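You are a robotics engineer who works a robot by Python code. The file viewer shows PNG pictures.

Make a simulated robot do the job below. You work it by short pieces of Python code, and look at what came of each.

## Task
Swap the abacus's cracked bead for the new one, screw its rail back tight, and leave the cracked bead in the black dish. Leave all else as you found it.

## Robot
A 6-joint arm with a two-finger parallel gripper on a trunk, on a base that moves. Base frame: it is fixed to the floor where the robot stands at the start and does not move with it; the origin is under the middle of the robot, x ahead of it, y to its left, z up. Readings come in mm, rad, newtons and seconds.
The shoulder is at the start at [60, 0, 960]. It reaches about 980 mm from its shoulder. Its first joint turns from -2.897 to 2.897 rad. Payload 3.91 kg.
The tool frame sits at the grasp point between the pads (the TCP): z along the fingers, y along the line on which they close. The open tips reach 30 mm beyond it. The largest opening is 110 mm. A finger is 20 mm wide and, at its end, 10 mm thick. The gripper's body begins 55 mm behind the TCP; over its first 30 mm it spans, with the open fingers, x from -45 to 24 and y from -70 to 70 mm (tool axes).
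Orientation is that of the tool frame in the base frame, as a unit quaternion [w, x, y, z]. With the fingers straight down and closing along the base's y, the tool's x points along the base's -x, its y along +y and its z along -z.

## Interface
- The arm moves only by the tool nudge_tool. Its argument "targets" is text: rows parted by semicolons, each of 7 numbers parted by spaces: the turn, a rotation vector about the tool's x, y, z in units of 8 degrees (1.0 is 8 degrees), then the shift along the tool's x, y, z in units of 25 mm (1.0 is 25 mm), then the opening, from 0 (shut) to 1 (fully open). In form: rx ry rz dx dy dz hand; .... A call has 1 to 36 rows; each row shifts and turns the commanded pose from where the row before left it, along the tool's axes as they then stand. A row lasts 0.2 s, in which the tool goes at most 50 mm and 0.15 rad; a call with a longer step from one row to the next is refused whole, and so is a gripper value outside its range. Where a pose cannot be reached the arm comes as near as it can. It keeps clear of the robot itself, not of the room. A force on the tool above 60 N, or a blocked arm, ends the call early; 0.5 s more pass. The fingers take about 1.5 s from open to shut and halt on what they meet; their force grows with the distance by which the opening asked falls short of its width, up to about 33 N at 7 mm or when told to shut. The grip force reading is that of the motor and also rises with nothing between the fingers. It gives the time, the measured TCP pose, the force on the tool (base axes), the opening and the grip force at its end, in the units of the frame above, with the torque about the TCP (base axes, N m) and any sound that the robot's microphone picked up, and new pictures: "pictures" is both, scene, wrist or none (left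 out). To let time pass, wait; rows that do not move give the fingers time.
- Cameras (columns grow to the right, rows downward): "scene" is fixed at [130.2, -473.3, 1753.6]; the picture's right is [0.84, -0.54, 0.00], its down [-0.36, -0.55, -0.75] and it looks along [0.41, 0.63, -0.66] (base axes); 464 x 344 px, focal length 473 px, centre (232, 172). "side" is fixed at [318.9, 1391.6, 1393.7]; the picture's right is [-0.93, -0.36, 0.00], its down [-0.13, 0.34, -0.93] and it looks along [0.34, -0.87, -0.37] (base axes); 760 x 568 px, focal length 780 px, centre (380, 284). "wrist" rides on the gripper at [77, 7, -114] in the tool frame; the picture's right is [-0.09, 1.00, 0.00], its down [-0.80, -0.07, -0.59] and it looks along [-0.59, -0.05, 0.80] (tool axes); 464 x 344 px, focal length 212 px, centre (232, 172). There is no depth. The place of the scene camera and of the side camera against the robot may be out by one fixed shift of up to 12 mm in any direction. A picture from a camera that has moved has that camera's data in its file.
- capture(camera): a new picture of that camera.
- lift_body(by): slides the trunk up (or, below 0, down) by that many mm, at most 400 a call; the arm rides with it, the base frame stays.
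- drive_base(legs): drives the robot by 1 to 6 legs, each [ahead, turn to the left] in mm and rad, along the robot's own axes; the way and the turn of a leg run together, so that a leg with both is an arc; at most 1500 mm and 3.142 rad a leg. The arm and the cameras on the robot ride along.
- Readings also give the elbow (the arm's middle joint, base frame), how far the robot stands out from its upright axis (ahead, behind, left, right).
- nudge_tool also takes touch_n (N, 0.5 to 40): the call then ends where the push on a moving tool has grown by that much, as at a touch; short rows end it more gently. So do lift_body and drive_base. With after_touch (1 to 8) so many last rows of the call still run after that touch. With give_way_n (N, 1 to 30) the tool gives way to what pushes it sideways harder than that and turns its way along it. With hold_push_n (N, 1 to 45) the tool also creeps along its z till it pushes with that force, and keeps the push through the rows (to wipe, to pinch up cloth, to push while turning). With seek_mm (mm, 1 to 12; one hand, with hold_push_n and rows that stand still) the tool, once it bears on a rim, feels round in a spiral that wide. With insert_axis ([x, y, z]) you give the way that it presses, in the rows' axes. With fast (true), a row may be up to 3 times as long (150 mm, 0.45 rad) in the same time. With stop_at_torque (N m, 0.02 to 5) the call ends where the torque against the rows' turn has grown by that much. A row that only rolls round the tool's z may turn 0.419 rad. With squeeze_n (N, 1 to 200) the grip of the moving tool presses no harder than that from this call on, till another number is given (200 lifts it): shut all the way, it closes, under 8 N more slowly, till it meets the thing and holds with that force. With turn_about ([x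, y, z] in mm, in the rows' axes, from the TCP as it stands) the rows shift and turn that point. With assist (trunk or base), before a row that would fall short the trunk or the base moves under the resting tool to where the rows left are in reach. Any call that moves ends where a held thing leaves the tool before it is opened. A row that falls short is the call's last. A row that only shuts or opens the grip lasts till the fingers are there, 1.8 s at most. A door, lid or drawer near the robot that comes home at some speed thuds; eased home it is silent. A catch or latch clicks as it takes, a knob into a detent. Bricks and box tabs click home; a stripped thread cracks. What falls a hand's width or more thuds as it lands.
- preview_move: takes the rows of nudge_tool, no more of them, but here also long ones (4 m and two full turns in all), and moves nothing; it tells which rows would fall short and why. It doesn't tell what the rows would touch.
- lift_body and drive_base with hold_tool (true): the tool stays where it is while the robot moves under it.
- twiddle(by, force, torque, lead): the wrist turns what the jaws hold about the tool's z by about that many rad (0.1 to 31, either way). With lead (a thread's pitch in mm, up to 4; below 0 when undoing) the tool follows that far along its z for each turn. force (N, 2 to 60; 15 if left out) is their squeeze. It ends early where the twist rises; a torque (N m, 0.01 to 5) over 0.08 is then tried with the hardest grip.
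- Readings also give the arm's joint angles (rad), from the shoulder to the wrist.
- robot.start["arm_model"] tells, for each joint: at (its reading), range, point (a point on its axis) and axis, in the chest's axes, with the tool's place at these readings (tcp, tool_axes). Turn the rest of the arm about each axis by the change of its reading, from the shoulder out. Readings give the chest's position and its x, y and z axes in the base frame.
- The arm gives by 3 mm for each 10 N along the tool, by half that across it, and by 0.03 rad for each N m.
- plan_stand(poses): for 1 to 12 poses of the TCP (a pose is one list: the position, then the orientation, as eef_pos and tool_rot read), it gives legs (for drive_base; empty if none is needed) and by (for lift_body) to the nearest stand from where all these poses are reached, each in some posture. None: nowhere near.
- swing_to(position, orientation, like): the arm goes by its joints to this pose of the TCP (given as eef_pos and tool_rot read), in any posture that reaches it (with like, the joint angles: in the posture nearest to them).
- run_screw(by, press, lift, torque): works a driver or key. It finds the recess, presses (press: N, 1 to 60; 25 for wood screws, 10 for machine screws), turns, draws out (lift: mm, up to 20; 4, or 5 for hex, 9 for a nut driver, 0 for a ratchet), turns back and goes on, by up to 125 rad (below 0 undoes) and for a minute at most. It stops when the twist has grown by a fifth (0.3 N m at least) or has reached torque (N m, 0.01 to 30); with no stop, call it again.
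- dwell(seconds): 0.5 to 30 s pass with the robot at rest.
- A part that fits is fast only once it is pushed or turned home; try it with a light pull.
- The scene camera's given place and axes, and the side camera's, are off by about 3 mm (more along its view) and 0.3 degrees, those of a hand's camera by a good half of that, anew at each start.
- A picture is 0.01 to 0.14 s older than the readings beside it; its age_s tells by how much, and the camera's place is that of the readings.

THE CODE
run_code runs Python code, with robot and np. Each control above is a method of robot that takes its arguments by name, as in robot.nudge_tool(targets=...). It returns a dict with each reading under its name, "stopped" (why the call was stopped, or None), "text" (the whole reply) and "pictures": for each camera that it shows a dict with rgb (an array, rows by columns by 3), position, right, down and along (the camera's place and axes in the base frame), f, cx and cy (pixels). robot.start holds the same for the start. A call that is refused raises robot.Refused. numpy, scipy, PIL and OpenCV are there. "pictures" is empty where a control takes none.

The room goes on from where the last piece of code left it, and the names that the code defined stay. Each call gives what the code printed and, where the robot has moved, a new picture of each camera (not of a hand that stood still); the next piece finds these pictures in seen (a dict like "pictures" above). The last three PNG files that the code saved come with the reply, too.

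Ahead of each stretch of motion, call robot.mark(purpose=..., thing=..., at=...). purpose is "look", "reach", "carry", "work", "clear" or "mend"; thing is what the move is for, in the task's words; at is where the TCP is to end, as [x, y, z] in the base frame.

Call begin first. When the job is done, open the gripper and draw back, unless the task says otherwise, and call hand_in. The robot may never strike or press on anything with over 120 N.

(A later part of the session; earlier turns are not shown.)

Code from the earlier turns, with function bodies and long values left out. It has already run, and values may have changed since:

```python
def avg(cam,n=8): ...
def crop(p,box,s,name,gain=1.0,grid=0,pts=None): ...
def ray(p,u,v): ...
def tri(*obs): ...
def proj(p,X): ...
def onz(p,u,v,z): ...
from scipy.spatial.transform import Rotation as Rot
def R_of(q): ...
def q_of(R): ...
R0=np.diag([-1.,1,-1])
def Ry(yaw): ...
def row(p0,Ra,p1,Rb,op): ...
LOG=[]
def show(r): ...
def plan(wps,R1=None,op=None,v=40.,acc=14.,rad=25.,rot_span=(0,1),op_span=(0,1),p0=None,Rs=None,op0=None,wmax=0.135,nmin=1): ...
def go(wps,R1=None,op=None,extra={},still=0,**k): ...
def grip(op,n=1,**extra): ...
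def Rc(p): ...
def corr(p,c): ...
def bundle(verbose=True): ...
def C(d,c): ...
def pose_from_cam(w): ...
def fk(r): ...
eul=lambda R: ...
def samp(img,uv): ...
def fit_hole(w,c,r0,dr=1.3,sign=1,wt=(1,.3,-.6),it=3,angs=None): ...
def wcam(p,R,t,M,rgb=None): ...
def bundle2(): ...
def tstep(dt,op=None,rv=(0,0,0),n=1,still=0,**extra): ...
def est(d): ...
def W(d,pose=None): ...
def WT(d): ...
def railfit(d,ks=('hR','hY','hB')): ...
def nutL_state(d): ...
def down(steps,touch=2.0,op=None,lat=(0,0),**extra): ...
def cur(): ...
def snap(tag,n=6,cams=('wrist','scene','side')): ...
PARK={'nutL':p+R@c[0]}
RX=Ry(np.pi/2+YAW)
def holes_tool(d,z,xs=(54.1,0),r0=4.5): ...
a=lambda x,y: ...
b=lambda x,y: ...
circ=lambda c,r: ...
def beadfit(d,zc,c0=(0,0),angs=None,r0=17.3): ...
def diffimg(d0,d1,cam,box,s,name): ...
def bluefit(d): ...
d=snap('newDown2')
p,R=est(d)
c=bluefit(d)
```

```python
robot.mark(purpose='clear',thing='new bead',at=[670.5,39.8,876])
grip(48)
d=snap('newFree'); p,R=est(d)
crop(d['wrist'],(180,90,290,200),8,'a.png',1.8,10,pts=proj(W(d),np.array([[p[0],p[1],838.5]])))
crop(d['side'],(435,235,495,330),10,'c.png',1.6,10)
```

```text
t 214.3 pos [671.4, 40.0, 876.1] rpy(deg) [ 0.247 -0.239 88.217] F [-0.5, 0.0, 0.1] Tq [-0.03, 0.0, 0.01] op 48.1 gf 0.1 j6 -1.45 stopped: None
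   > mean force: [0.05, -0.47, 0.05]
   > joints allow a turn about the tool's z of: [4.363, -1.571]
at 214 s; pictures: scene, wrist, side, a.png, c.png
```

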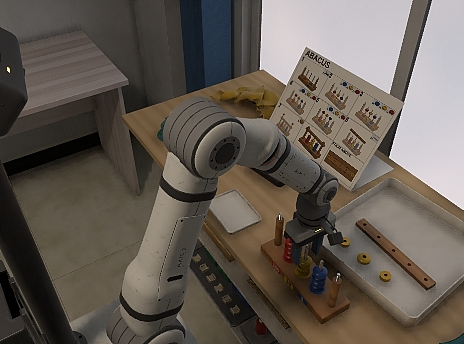

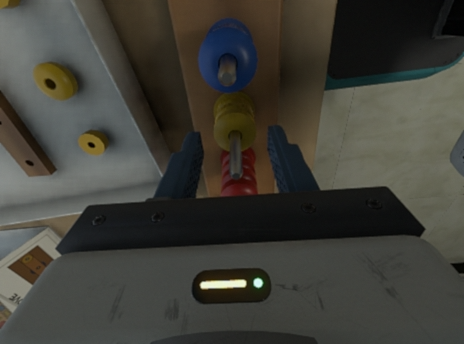

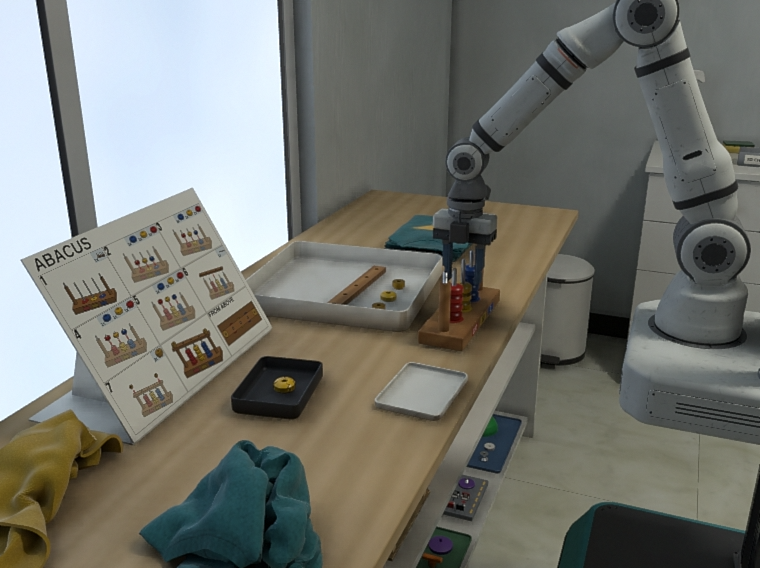

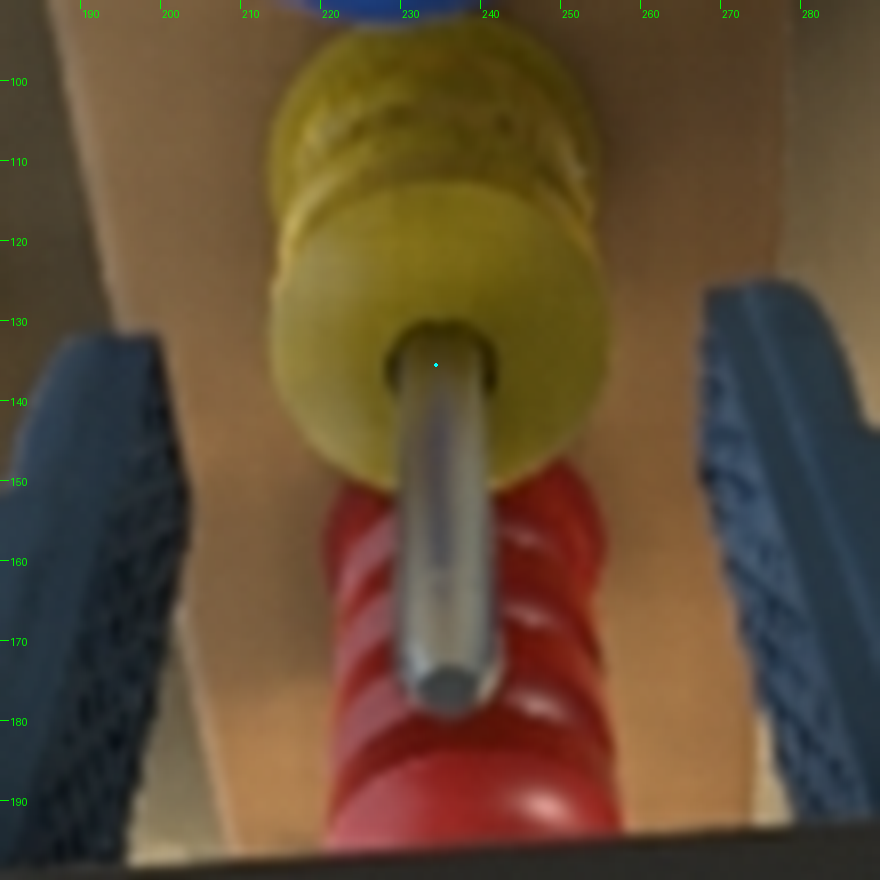

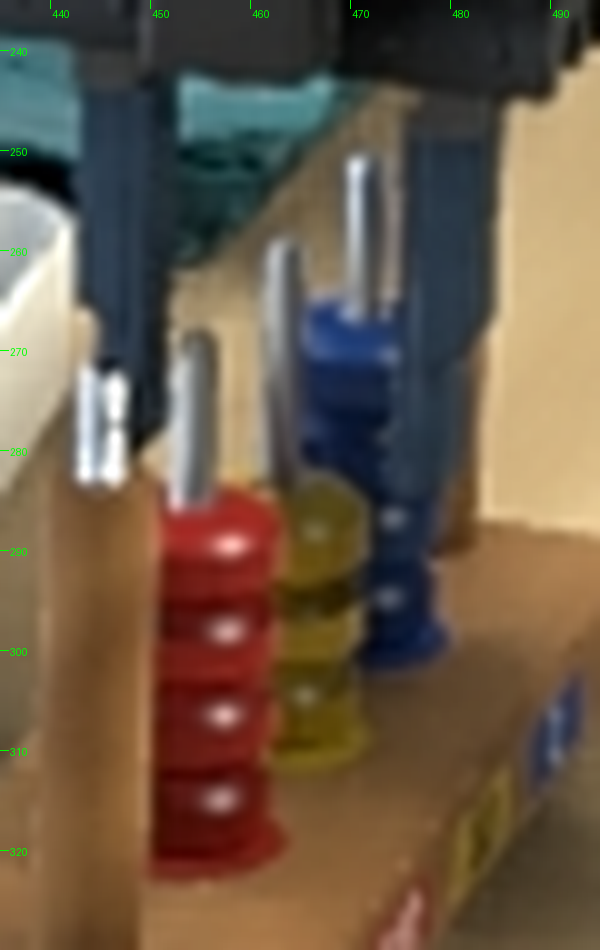

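```python
print(PARK); g=PARK['Y1']
robot.mark(purpose='reach',thing='top yellow bead',at=[float(g[0]),float(g[1]),794])
p,R=cur()
r=go([[p[0],p[1],965],[838.6,-3.9,945],[838.6,-3.9,794.6]],RX,rad=[38,70],acc=12)
d=snap('atY1b',cams=('wrist',)); p,R=est(d); print(p,eul(R)); c=fit_hole(WT(d),[0,0,p[2]-779],4.6,dr=1.5,wt=(1,.5,-1)); print(c)
crop(d['wrist'],(180,90,290,200),8,'a.png',1.8,10,pts=proj(WT(d),np.array([[0,0,p[2]-779]])))
```

```text
{'nutL': array([834.016,  62.129, 778.482]), 'nutR': array([841.462, -75.049, 778.431]), 'rail': array([920.444, -28.972, 773.679]), 'Y1': array([839.195,  -3.801, 778.305])}
rows 13 target [838.6  -3.9 794.6]
t 217.3 pos [838.6, -5.2, 795.6] rpy(deg) [-0.085  0.242 88.217] F [-0.3, 0.0, -0.4] Tq [-0.02, 0.01, -0.01] op 48.1 gf 0.0 j6 -1.546 stopped: None
   > joints allow a turn about the tool's z of: [4.538, -1.396]
[838.087  -5.389 795.571] [-0.137  0.153 88.198]
(array([-0.698, -0.203, 16.571]), np.float64(4.34665287487997), np.float64(0.24188087237550746))
at 217 s; pictures: scene, wrist, side, a.png
```

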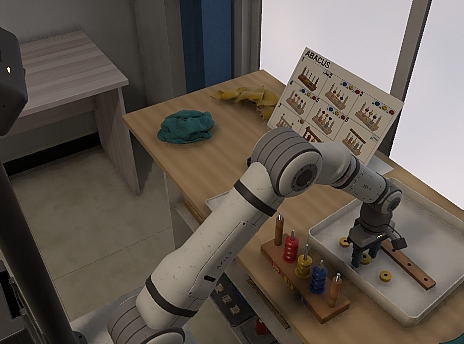

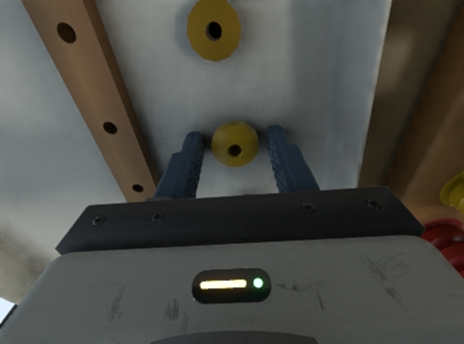

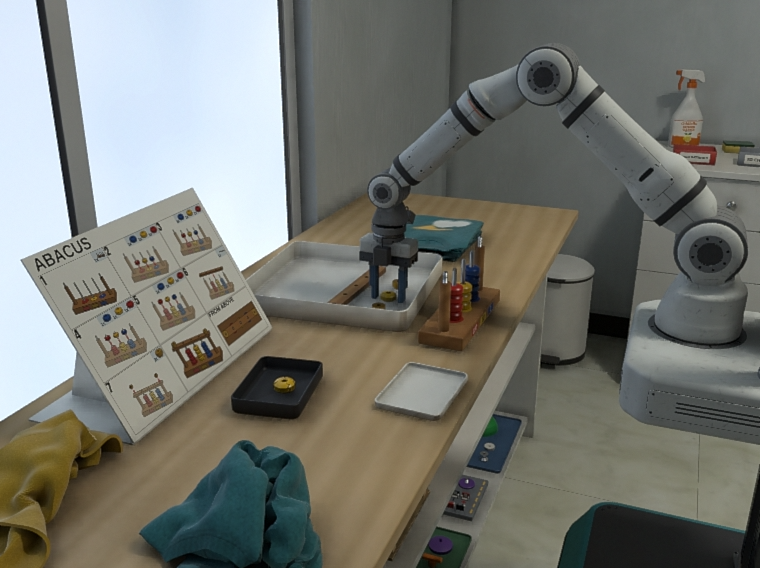

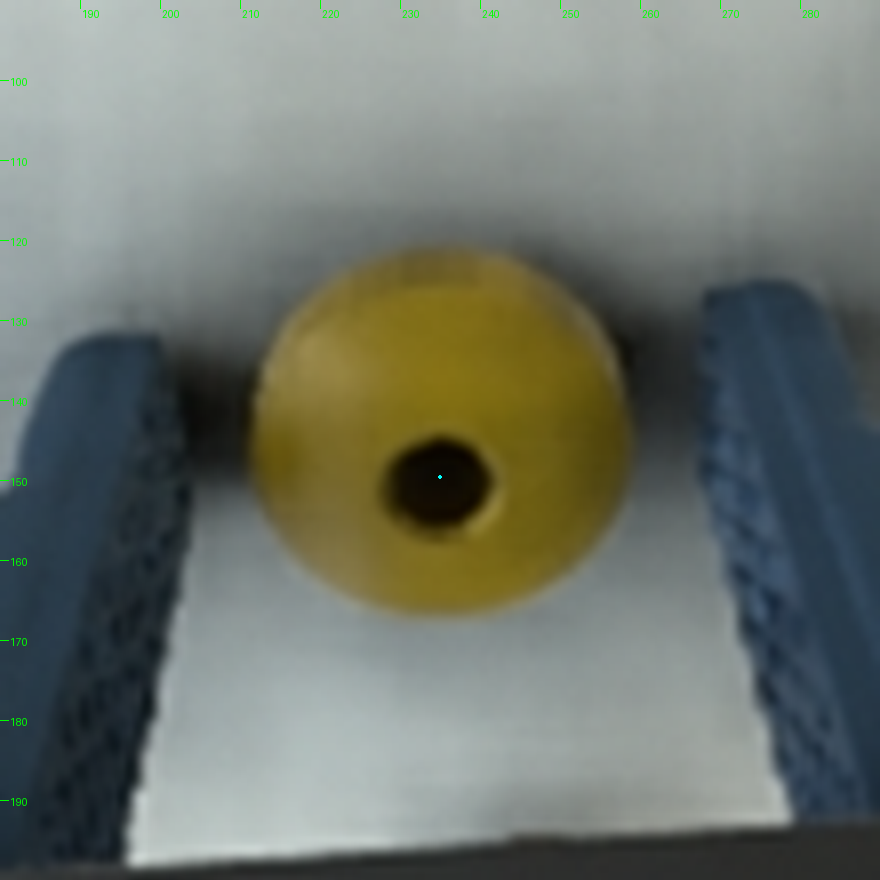

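```python
grip(0,squeeze_n=15)
robot.mark(purpose='carry',thing='top yellow bead, back onto the yellow rod',at=[670,39.8,872])
p,R=cur()
r=go([[p[0],p[1],955],[670.3,39.6,968],[670.3,39.6,928]],RX,rad=[75,28],acc=12)
d=snap('Y1OverRod'); p,R=est(d); c=bluefit(d); print(p,eul(R),'rel',(p-c[0])[:2]); print(fit_hole(WT(d),[0,0,16],4.6,dr=1.5,wt=(1,.5,-1)))
crop(d['wrist'],(170,10,300,200),6,'a.png',1.8,10,pts=proj(W(d),np.array([[p[0],p[1],z] for z in (838.5,850,p[2]-16)])))
```

```text
t 218.9 pos [839.1, -5.1, 795.7] rpy(deg) [-0.003  0.162 88.217] F [0.7, -0.2, -0.1] Tq [0.0, -0.02, 0.01] op 31.9 gf 15.9 j6 -1.546 stopped: None
   > mean force: [-0.02, -0.01, 0.04]
   > joints allow a turn about the tool's z of: [4.538, -1.396]
rows 12 target [670.3  39.6 928. ]
t 221.8 pos [670.5, 40.5, 928.1] rpy(deg) [-0.003  0.162 88.217] F [0.3, 0.3, 0.5] Tq [-0.03, -0.03, -0.01] op 31.9 gf 16.3 j6 -1.44 stopped: None
   > joints allow a turn about the tool's z of: [4.363, -1.571]
[669.934  40.272 927.853] [-0.128  0.122 88.165] rel [ 0.242 54.854]
(array([-1.412, -0.533, 16.   ]), np.float64(4.955315973078486), np.float64(0.4230223200789219))
at 222 s; pictures: scene, wrist, side, a.png
```

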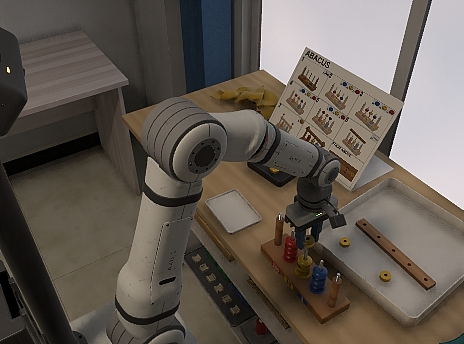

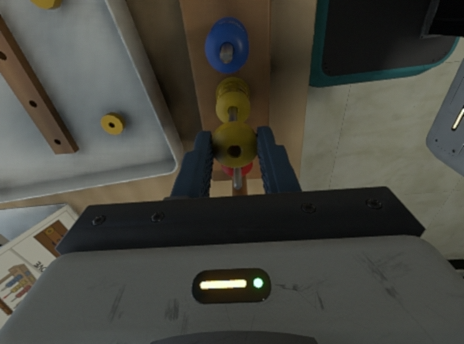

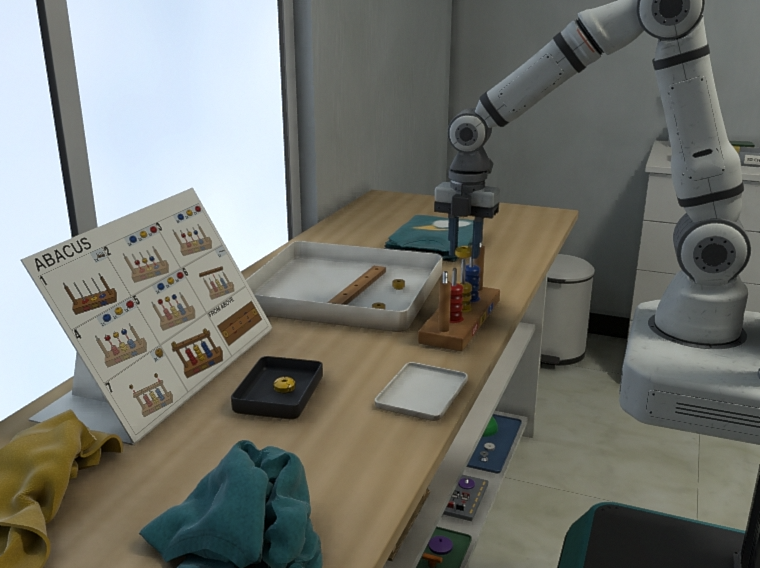

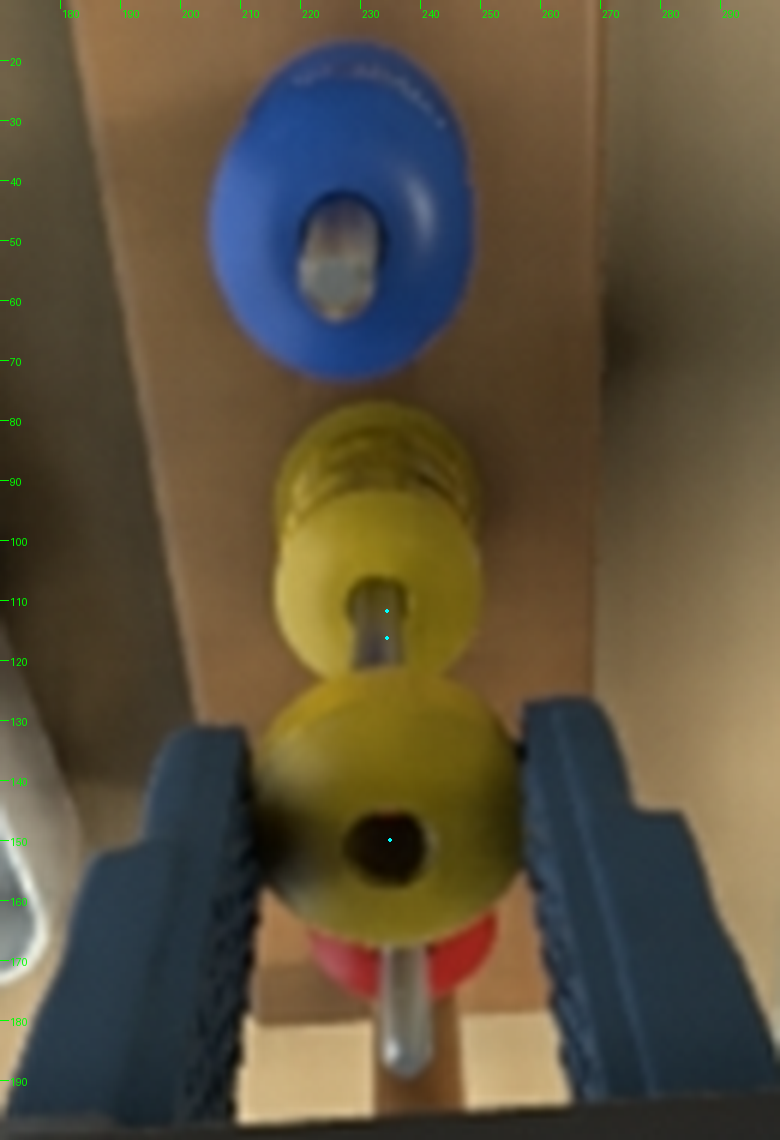

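```python
r=down([1.5,1.5],touch=2.5,lat=(1.1,-1.35))
d=snap('Y1OverRod2',cams=('wrist',)); p,R=est(d); c=bluefit(d); rel=(p-c[0])[:2]; print(p,eul(R),'rel',rel)
e=np.array([1.35,53.4])-rel; print('err',e)
if np.linalg.norm(e)<1.3:
    r=down([1.2]*6+[2,3,4]+[5]*6+[3,2]+[1.2]*7,touch=3.5,lat=tuple(e*0.9))
    d=snap('Y1Down'); p,R=est(d); c=bluefit(d); print(p,eul(R),'rel',(p-c[0])[:2])
    crop(d['wrist'],(180,100,290,200),8,'a.png',1.8,10)
    crop(d['side'],(435,235,495,330),10,'c.png',1.6,10)
```

```text
t 222.6 pos [670.0, 39.8, 924.3] rpy(deg) [-0.003  0.162 88.217] F [-0.5, -0.2, -0.3] Tq [0.01, 0.0, -0.02] op 31.9 gf 15.4 j6 -1.445 stopped: None
   > joints allow a turn about the tool's z of: [4.363, -1.571]
[670.315  39.282 924.265] [-0.118  0.113 88.184] rel [ 1.908 53.265]
err [-0.558  0.135]
t 227.3 pos [671.5, 40.1, 871.2] rpy(deg) [-0.085  0.242 88.217] F [0.2, -0.6, 0.4] Tq [-0.01, 0.0, -0.02] op 31.9 gf 15.9 j6 -1.443 stopped: stopped in row 21: the force on the tool changed by as much as was asked; the commanded pose now lies on the row's line, as far along as the tool got
   > joints allow a turn about the tool's z of: [4.363, -1.571]
   > stopped in row 21: the force on the tool changed by as much as was asked; the commanded pose now lies on the row's line, as far along as the tool got
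[670.424  39.719 871.243] [-0.13   0.158 88.208] rel [ 1.613 53.619]
at 227 s; pictures: scene, wrist, side, a.png, c.png
```

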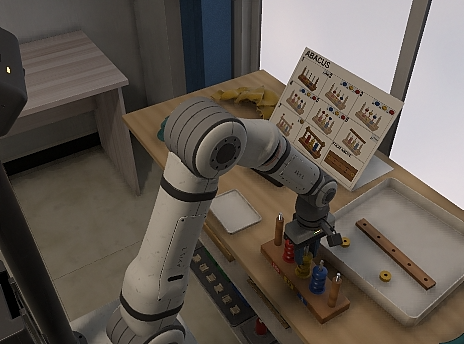

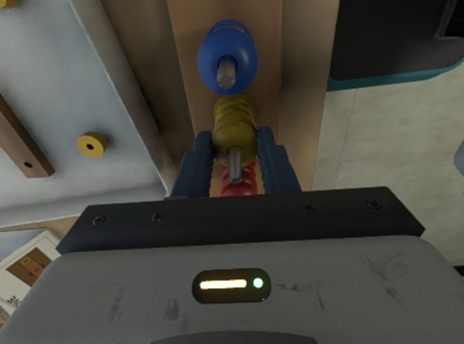

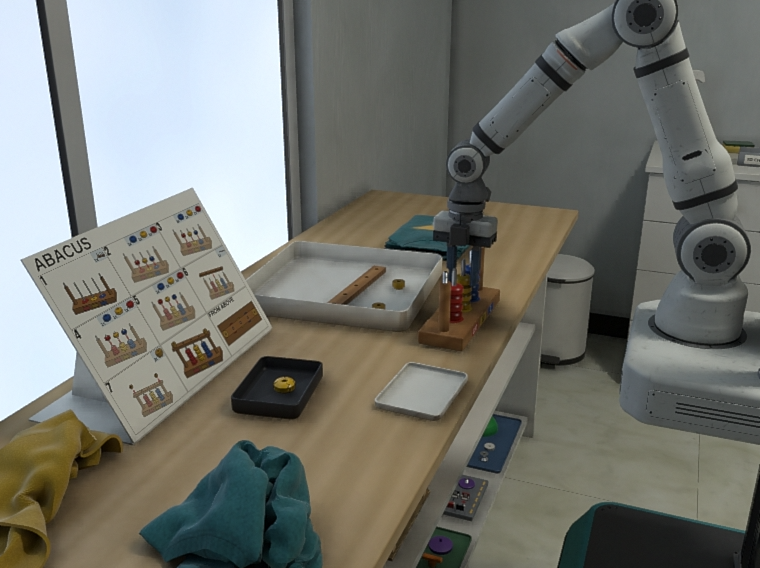

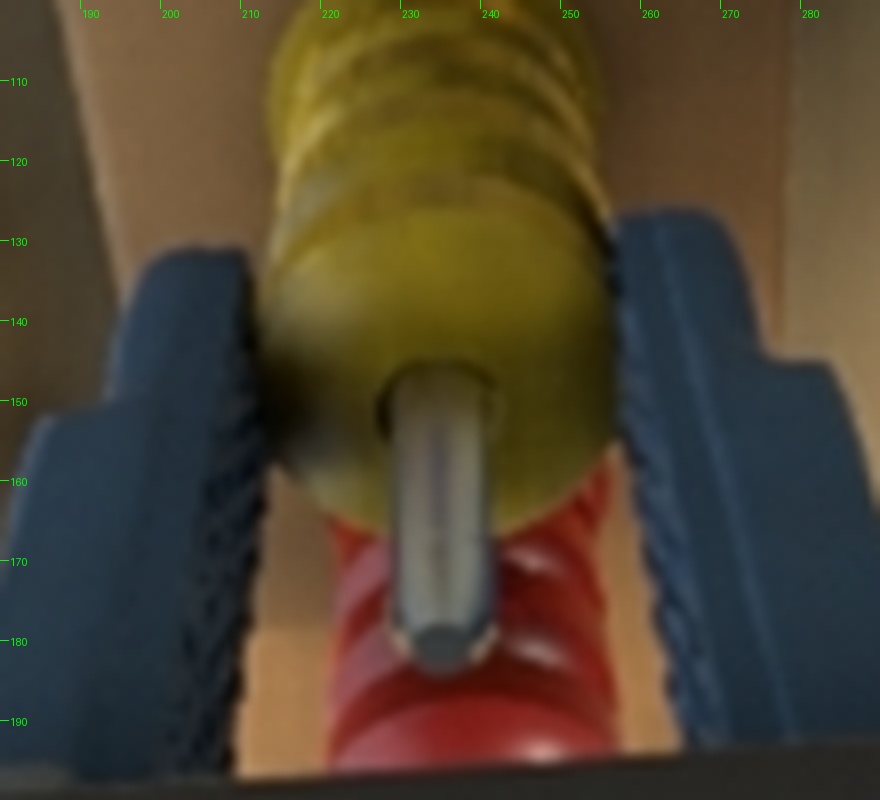

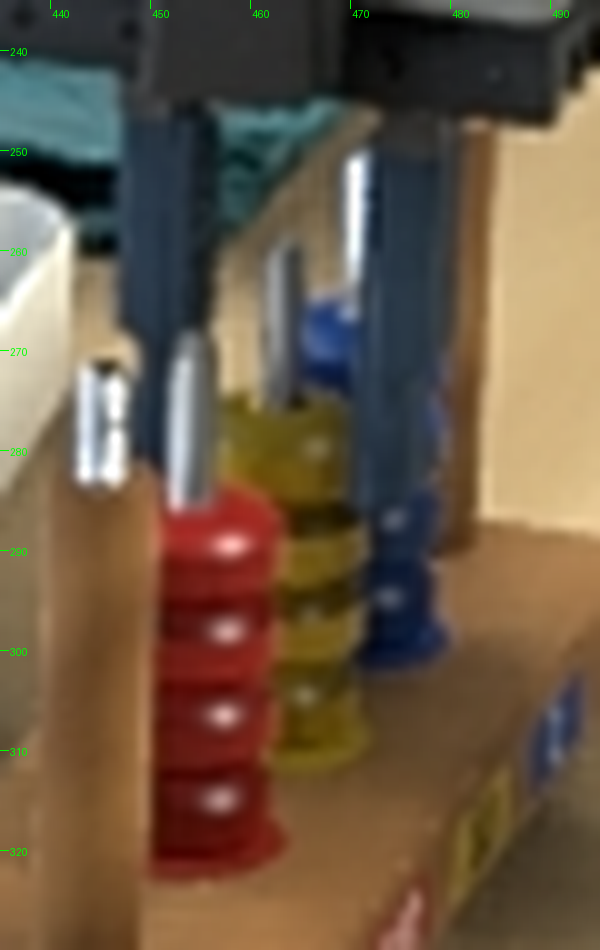

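```python
robot.mark(purpose='clear',thing='top yellow bead',at=[670.4,39.7,871])
grip(48)
robot.mark(purpose='reach',thing='abacus rail',at=[920,-29,794])
p,R=cur()
r=go([[p[0],p[1],965],[920,-29,940],[920,-29,802]],RX,rad=[38,80],acc=12)
d=snap('atRail2'); p,R=est(d); print(p,eul(R)); h=holes_tool(d,p[2]-772.5); 
crop(d['wrist'],(130,0,340,200),5,'a.png',1.6,20)
crop(d['side'],(415,225,515,355),8,'c.png',1.6,10)
```

```text
t 228.1 pos [671.6, 40.1, 871.0] rpy(deg) [-0.085  0.242 88.217] F [1.0, 0.0, 0.6] Tq [0.02, -0.01, 0.0] op 47.5 gf 0.0 j6 -1.442 stopped: None
   > mean force: [-0.11, 0.02, 0.13]
   > joints allow a turn about the tool's z of: [4.363, -1.571]
rows 15 target [920 -29 802]
t 231.5 pos [920.1, -29.6, 801.7] rpy(deg) [-0.085  0.242 88.217] F [0.3, 0.5, -0.4] Tq [0.01, 0.01, -0.02] op 47.5 gf 0.0 j6 -1.581 stopped: None
   > joints allow a turn about the tool's z of: [4.538, -1.396]
[919.41  -29.493 801.461] [-0.135  0.132 88.155]
   hole [54.053 -0.478 28.961] 4.55 0.06
   hole [-0.691 -0.577 28.961] 4.3 0.1
at 231 s; pictures: scene, wrist, side, a.png, c.png
```

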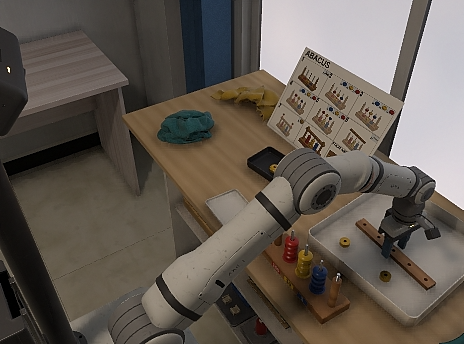

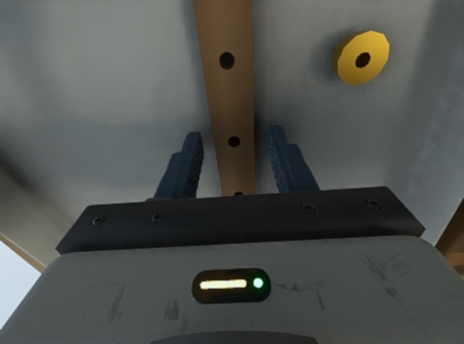

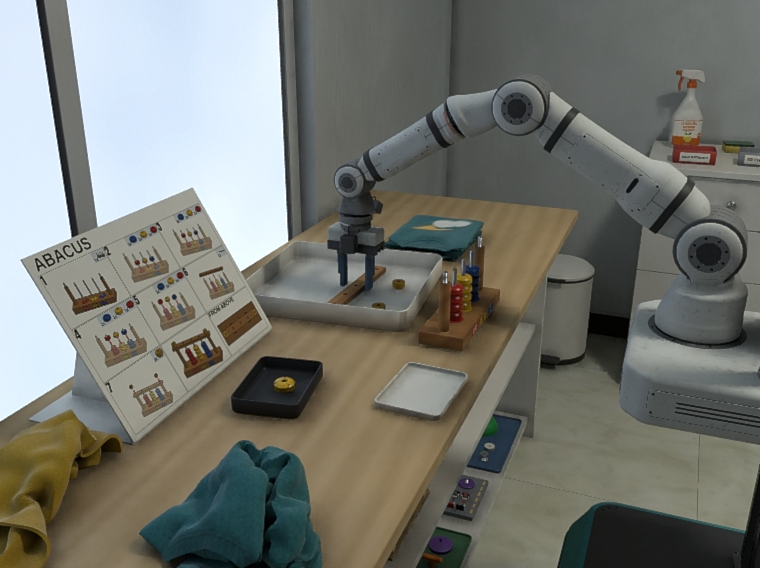

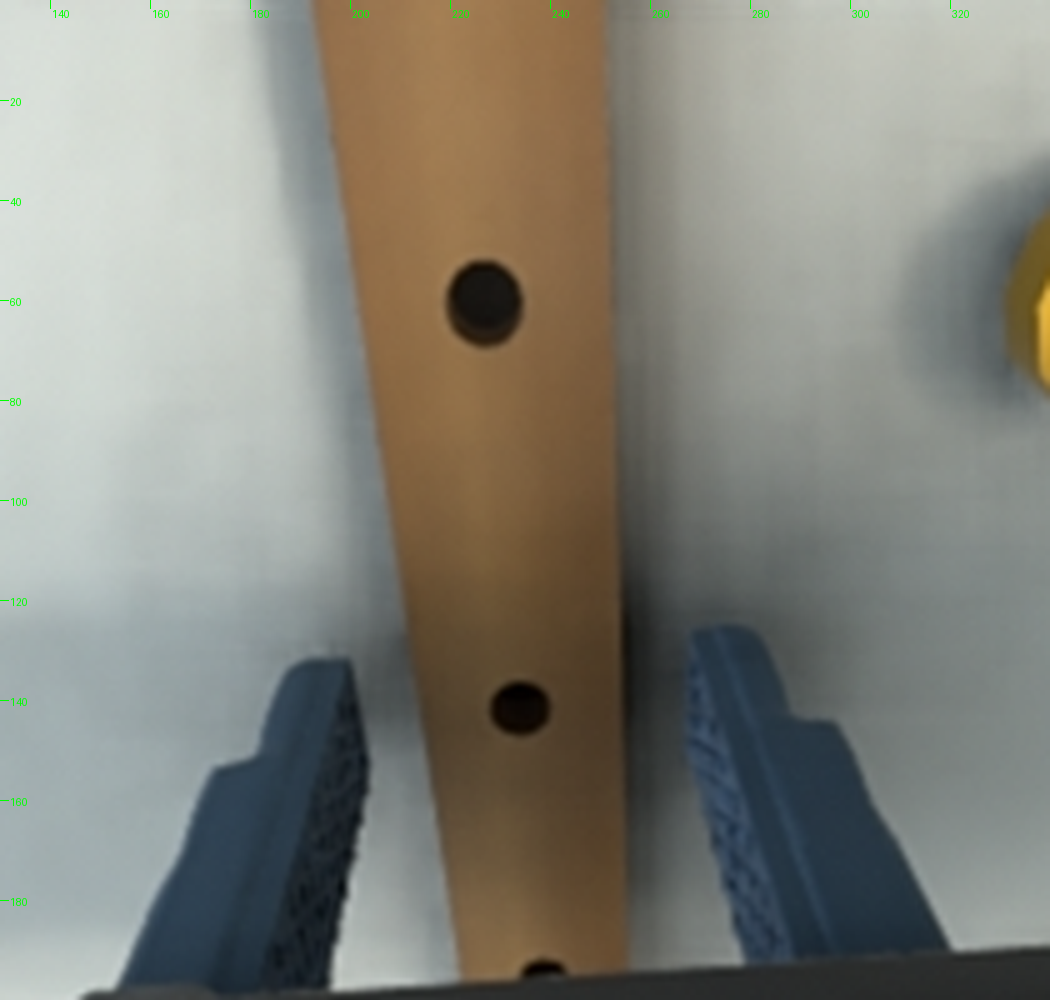

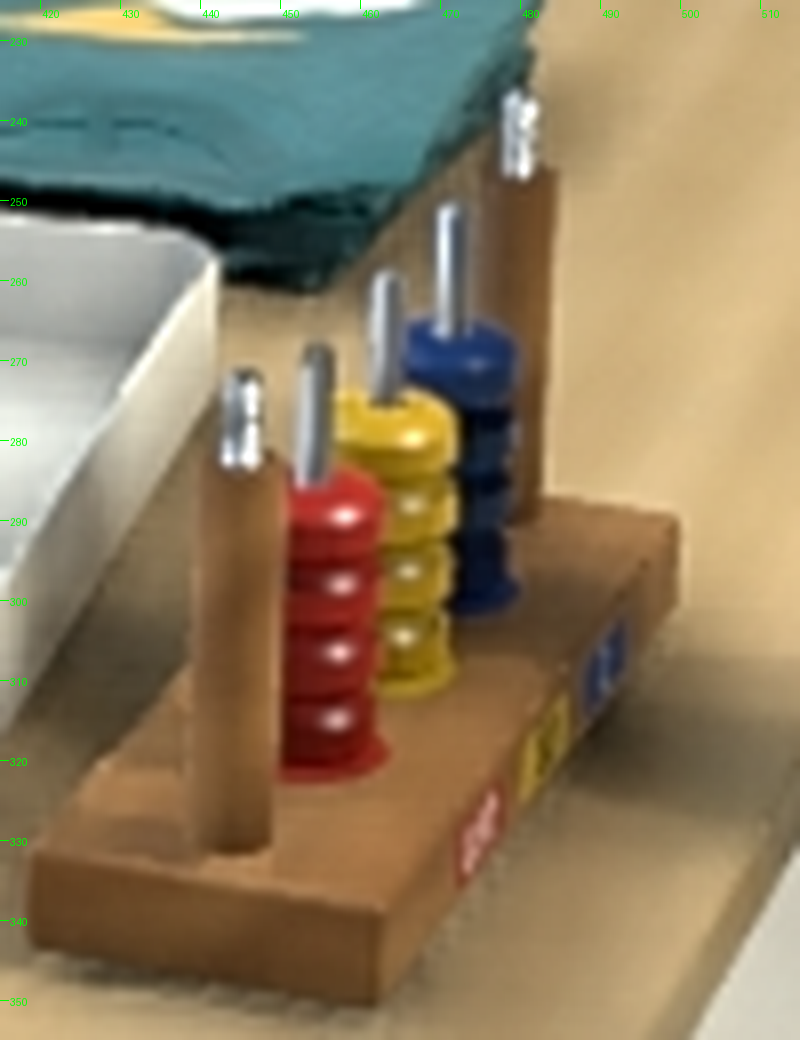

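```python
r=down([2.5,2.5,1.5,1.2],touch=3,lat=(0.5,0),op=42)
grip(0,squeeze_n=25)
d=snap('railGrip2',cams=('wrist',)); p,R=est(d); print(p,eul(R)); h=holes_tool(d,p[2]-773)
robot.mark(purpose='carry',thing='abacus rail, back onto its studs',at=[670.6,40,913])
Rt=Rot.from_euler('z',np.radians(88.0-eul(R)[2])).as_matrix()@R
r=go([[p[0],p[1],965],[670.7,40.0,975],[670.7,40.0,945.5]],Rt,rad=[80,22],v=36,acc=10)
d=snap('railOver',n=12); p,R=est(d); print(p,eul(R))
tags={x['tag']:x for x in LOG}
diffimg(tags['railUp'],d,'wrist',(150,0,320,200),5,'a.png')
diffimg(tags['railUp'],d,'side',(425,210,505,300),11,'b.png')
diffimg(tags['railUp'],d,'scene',(260,190,360,300),9,'c.png')
```

```text
t 232.6 pos [920.2, -28.4, 794.8] rpy(deg) [ 0.     0.    88.217] F [-0.5, -0.1, 0.0] Tq [0.0, -0.02, 0.0] op 43.4 gf 0.1 j6 -1.583 stopped: None
   > joints allow a turn about the tool's z of: [4.538, -1.396]
t 233.6 pos [920.1, -28.7, 795.0] rpy(deg) [ 0.     0.    88.217] F [0.4, 0.9, -0.2] Tq [0.01, 0.02, 0.0] op 29.7 gf 21.7 j6 -1.583 stopped: None
   > mean force: [0.27, 0.08, -0.01]
   > joints allow a turn about the tool's z of: [4.538, -1.396]
[920.277 -29.028 794.003] [ 0.067  0.019 88.211]
   hole [53.609 -0.031 21.003] 4.53 0.07
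   hole [-1.218 -0.084 21.003] 4.3 0.11
rows 16 target [670.7  40.  945.5]
t 237.2 pos [670.6, 39.7, 946.3] rpy(deg) [ 0.248 -0.238 87.731] F [0.0, -0.3, -0.9] Tq [0.01, 0.01, 0.01] op 29.7 gf 21.3 j6 -1.442 stopped: None
   > joints allow a turn about the tool's z of: [4.363, -1.571]
[670.501  39.609 945.848] [ 0.272 -0.198 87.681]
at 237 s; pictures: scene, wrist, side, a.png, b.png, c.png
```

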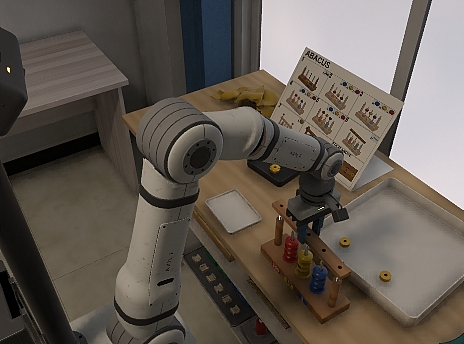

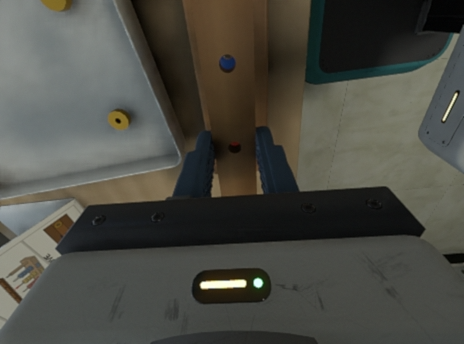

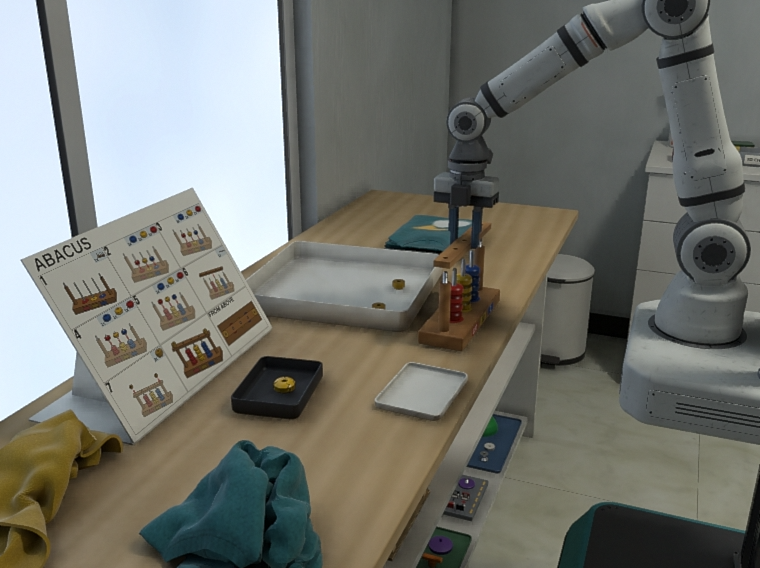

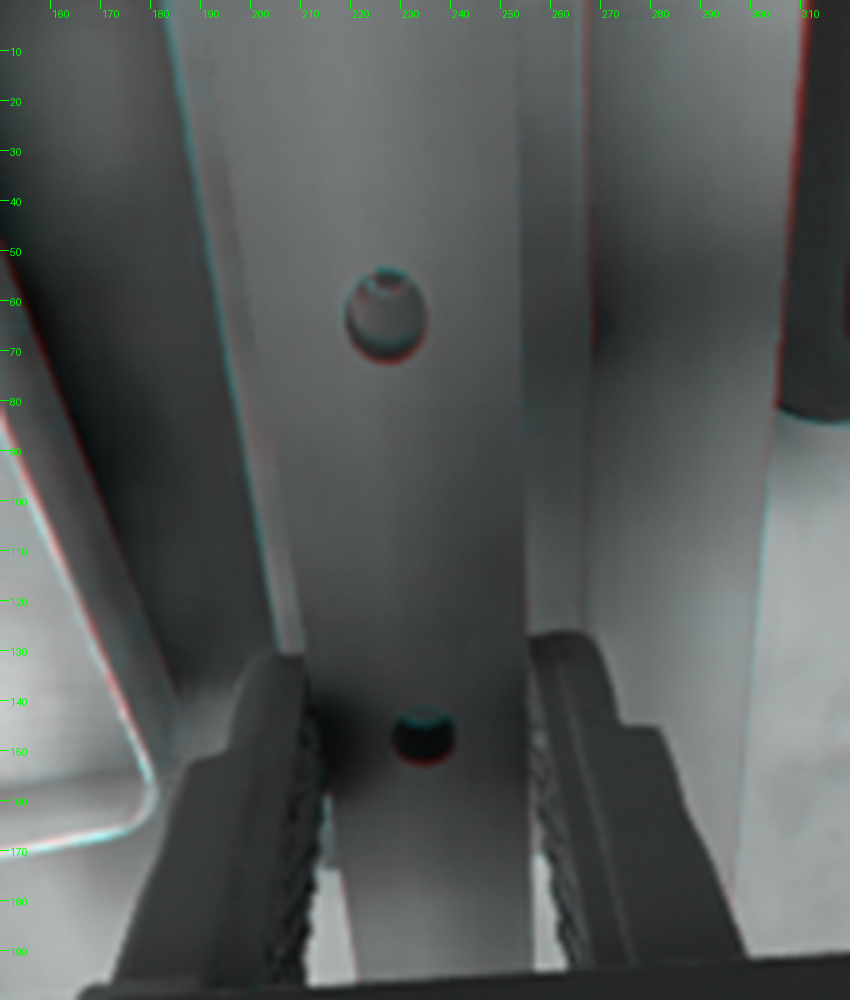

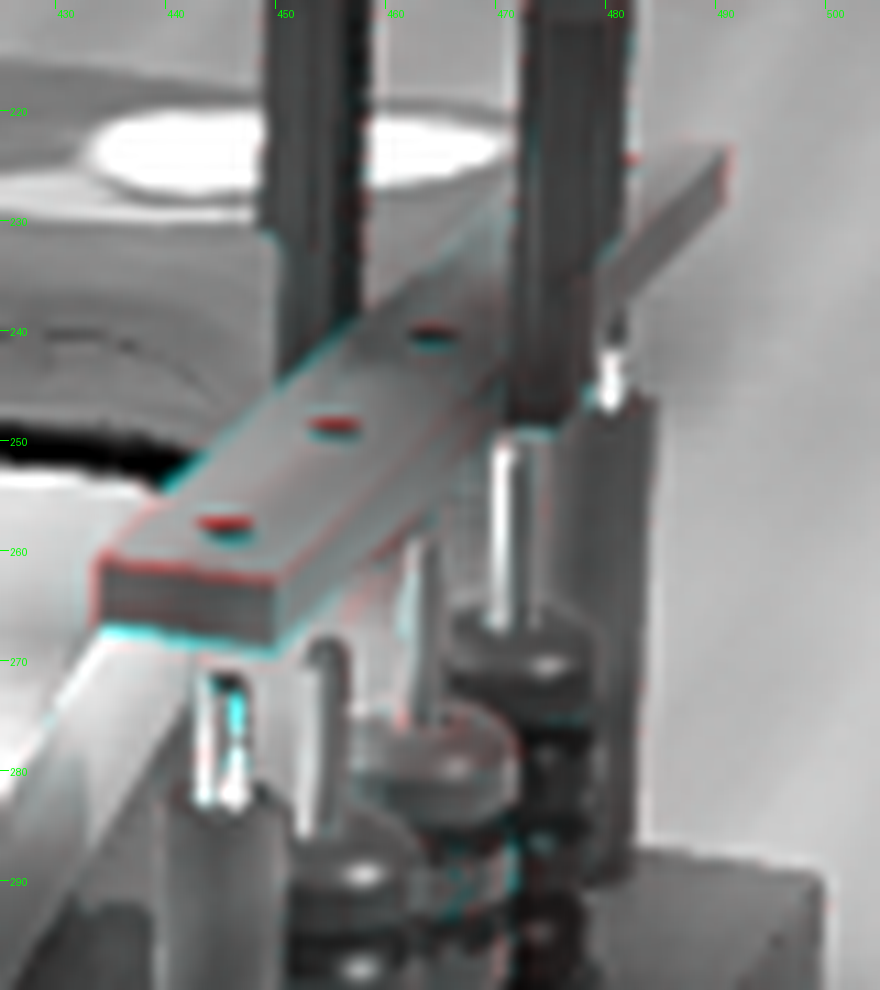

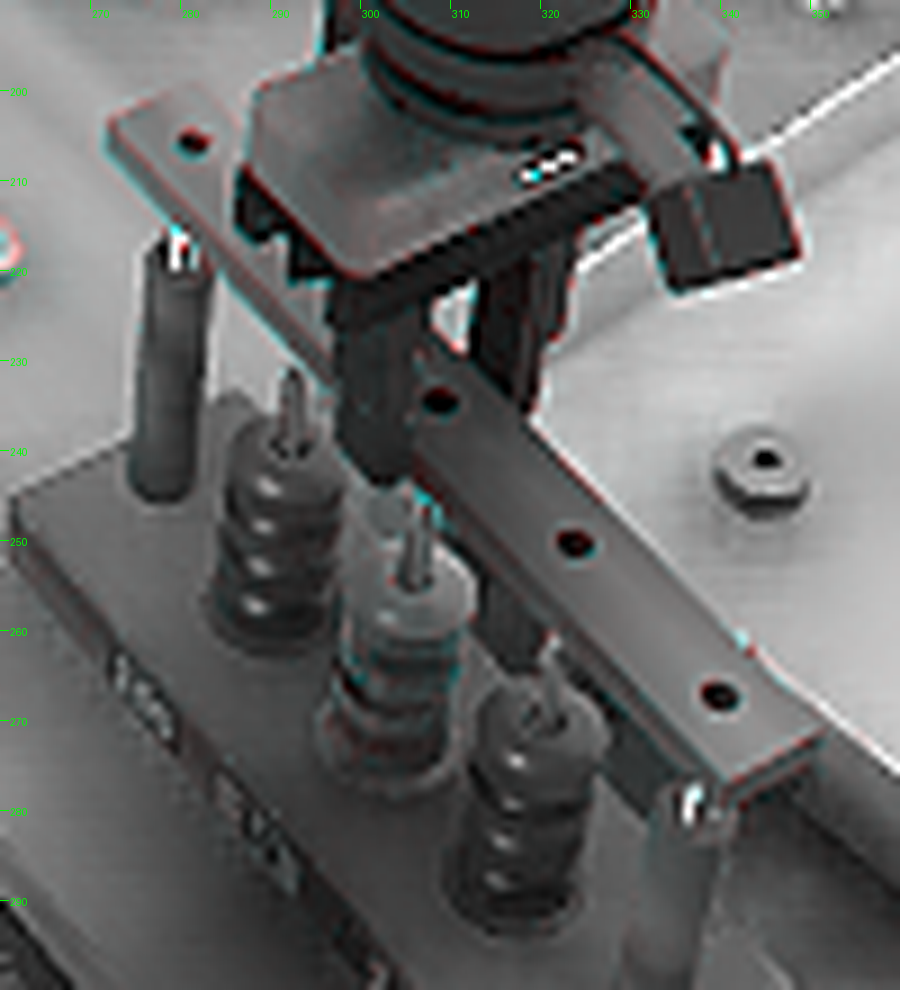

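```python
Rt=Rot.from_euler('xyz',np.radians([0.07,-0.05,88.05])).as_matrix()@R0
r=go([[670.65,39.0,938]],Rt,v=4,acc=4)
d=snap('railOver2',n=12); p,R=est(d); print(p,eul(R))
def edgefit(d,z,xs,y0,sign,dy=3,wt=(1,-1,0)):
    """edge of the abacus base (runs along base y) seen in wrist picture -> x(y)"""
    w=W(d); out=[]
    for y in xs:
        x=y0+(y-39.5)*0.033+np.linspace(-dy,dy,61); P=np.stack([x,0*x+y,0*x+z],1)
        I=samp(w['rgb'],proj(w,P))@np.array(wt); g=np.gradient(I)*sign; k=g.argmax(); ww=np.clip(g-0.6*g[k],0,None); out.append((ww@x)/ww.sum())
    a=np.polyfit(np.array(xs)-39.5,out,1); return a[1],np.degrees(a[0]),np.std(np.polyval(a,np.array(xs)-39.5)-out)
tags={x['tag']:x for x in LOG}
for t in ('overRail','railGrip','railUp','railOver','railOver2'):
    x=tags[t]; p,R=est(x); e=edgefit(x,786.5,np.linspace(-30,50,40),628.5,1); print(t,p,eul(R),np.round(e,2),'relx',round(p[0]-e[0],2),'relyaw',round(eul(R)[2]+e[1]-90,2))
crop(d['side'],(425,215,505,300),11,'c.png',1.6,10)
```

```text
rows 3 target [670.6  39.  938. ]
t 238.0 pos [671.6, 38.9, 937.3] rpy(deg) [-0.082  0.08  88.217] F [0.3, -0.7, -0.6] Tq [0.02, -0.01, -0.02] op 29.7 gf 22.6 j6 -1.445 stopped: None
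   > joints allow a turn about the tool's z of: [4.363, -1.571]
[670.978  39.441 937.475] [-0.146  0.07  88.213]
overRail [670.446  39.372 944.88 ] [ 0.16   0.12  88.257] [627.9    2.07   0.24] relx 42.55 relyaw 0.32
railGrip [670.742  39.982 912.124] [ 0.038 -0.09  87.988] [627.68   2.24   0.3 ] relx 43.06 relyaw 0.22
railUp [670.803  40.81  945.403] [ 0.046 -0.12  87.977] [628.07   2.39   0.23] relx 42.73 relyaw 0.36
railOver [670.501  39.609 945.848] [ 0.272 -0.198 87.681] [627.4    1.56   0.18] relx 43.1 relyaw -0.76
railOver2 [670.978  39.441 937.475] [-0.146  0.07  88.213] [627.63   1.87   0.19] relx 43.35 relyaw 0.08
at 238 s; pictures: scene, wrist, side, c.png
```

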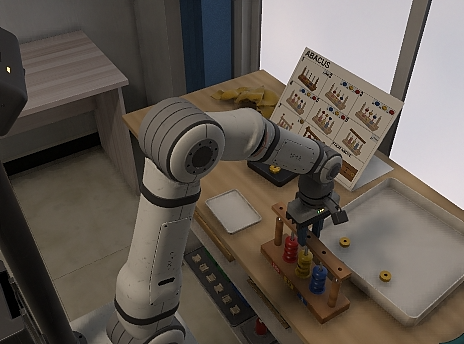

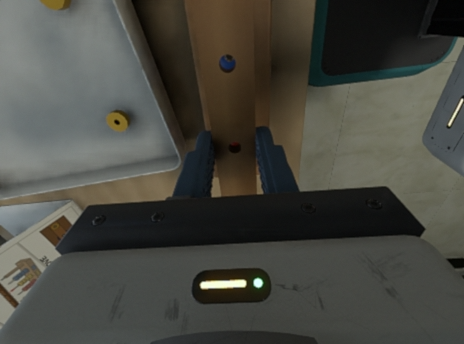

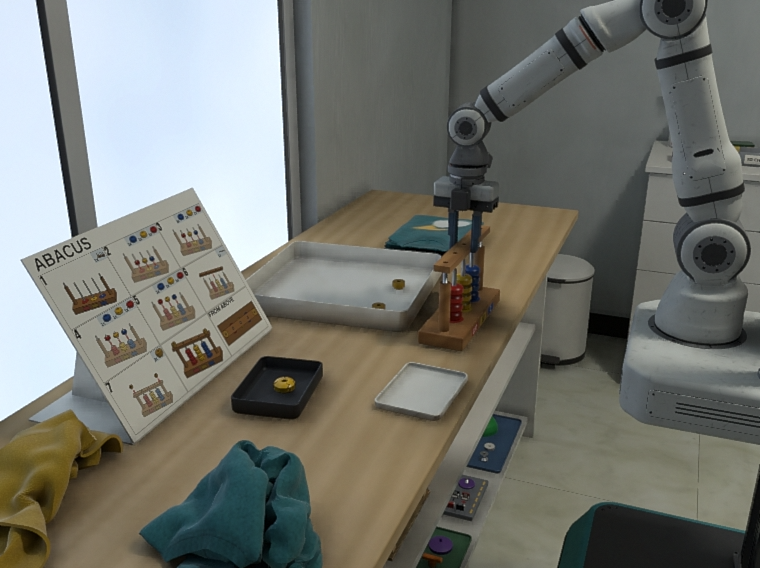

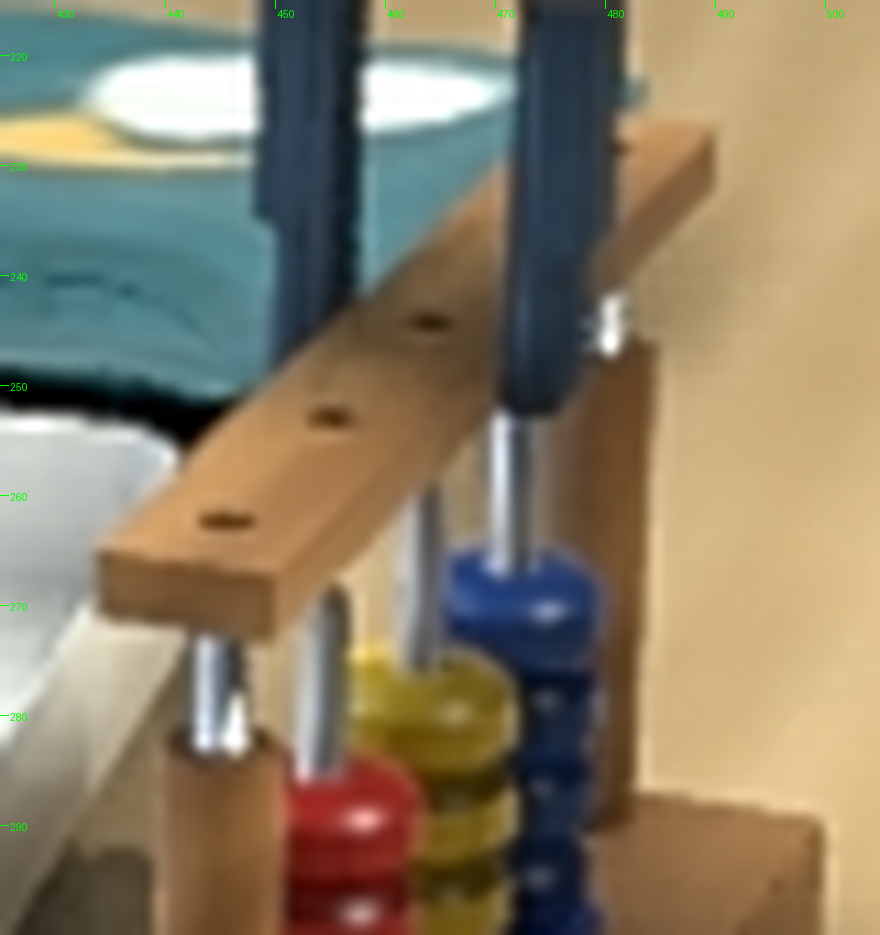

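```python
r=down([1.2]*7+[2,2,2]+[1.2]*12,touch=3,lat=(-0.35,-0.3))
d=snap('railDown'); p,R=est(d); print(p,eul(R))
crop(d['side'],(425,215,505,300),11,'c.png',1.6,10)
crop(d['scene'],(260,190,360,310),8,'b.png',1.6,10)
crop(d['wrist'],(170,30,300,200),5,'a.png',1.8,10)
```

```text
t 242.9 pos [670.3, 39.2, 912.4] rpy(deg) [-0.162 -0.003 88.217] F [0.6, -0.1, 0.9] Tq [-0.04, 0.04, -0.05] op 29.7 gf 22.4 j6 -1.445 stopped: stopped in row 22: the force on the tool changed by as much as was asked; the commanded pose now lies on the row's line, as far along as the tool got
   > joints allow a turn about the tool's z of: [4.363, -1.571]
   > stopped in row 22: the force on the tool changed by as much as was asked; the commanded pose now lies on the row's line, as far along as the tool got
[670.169  39.038 911.904] [-0.121  0.034 88.208]
at 243 s; pictures: scene, wrist, side, c.png, b.png, a.png
```

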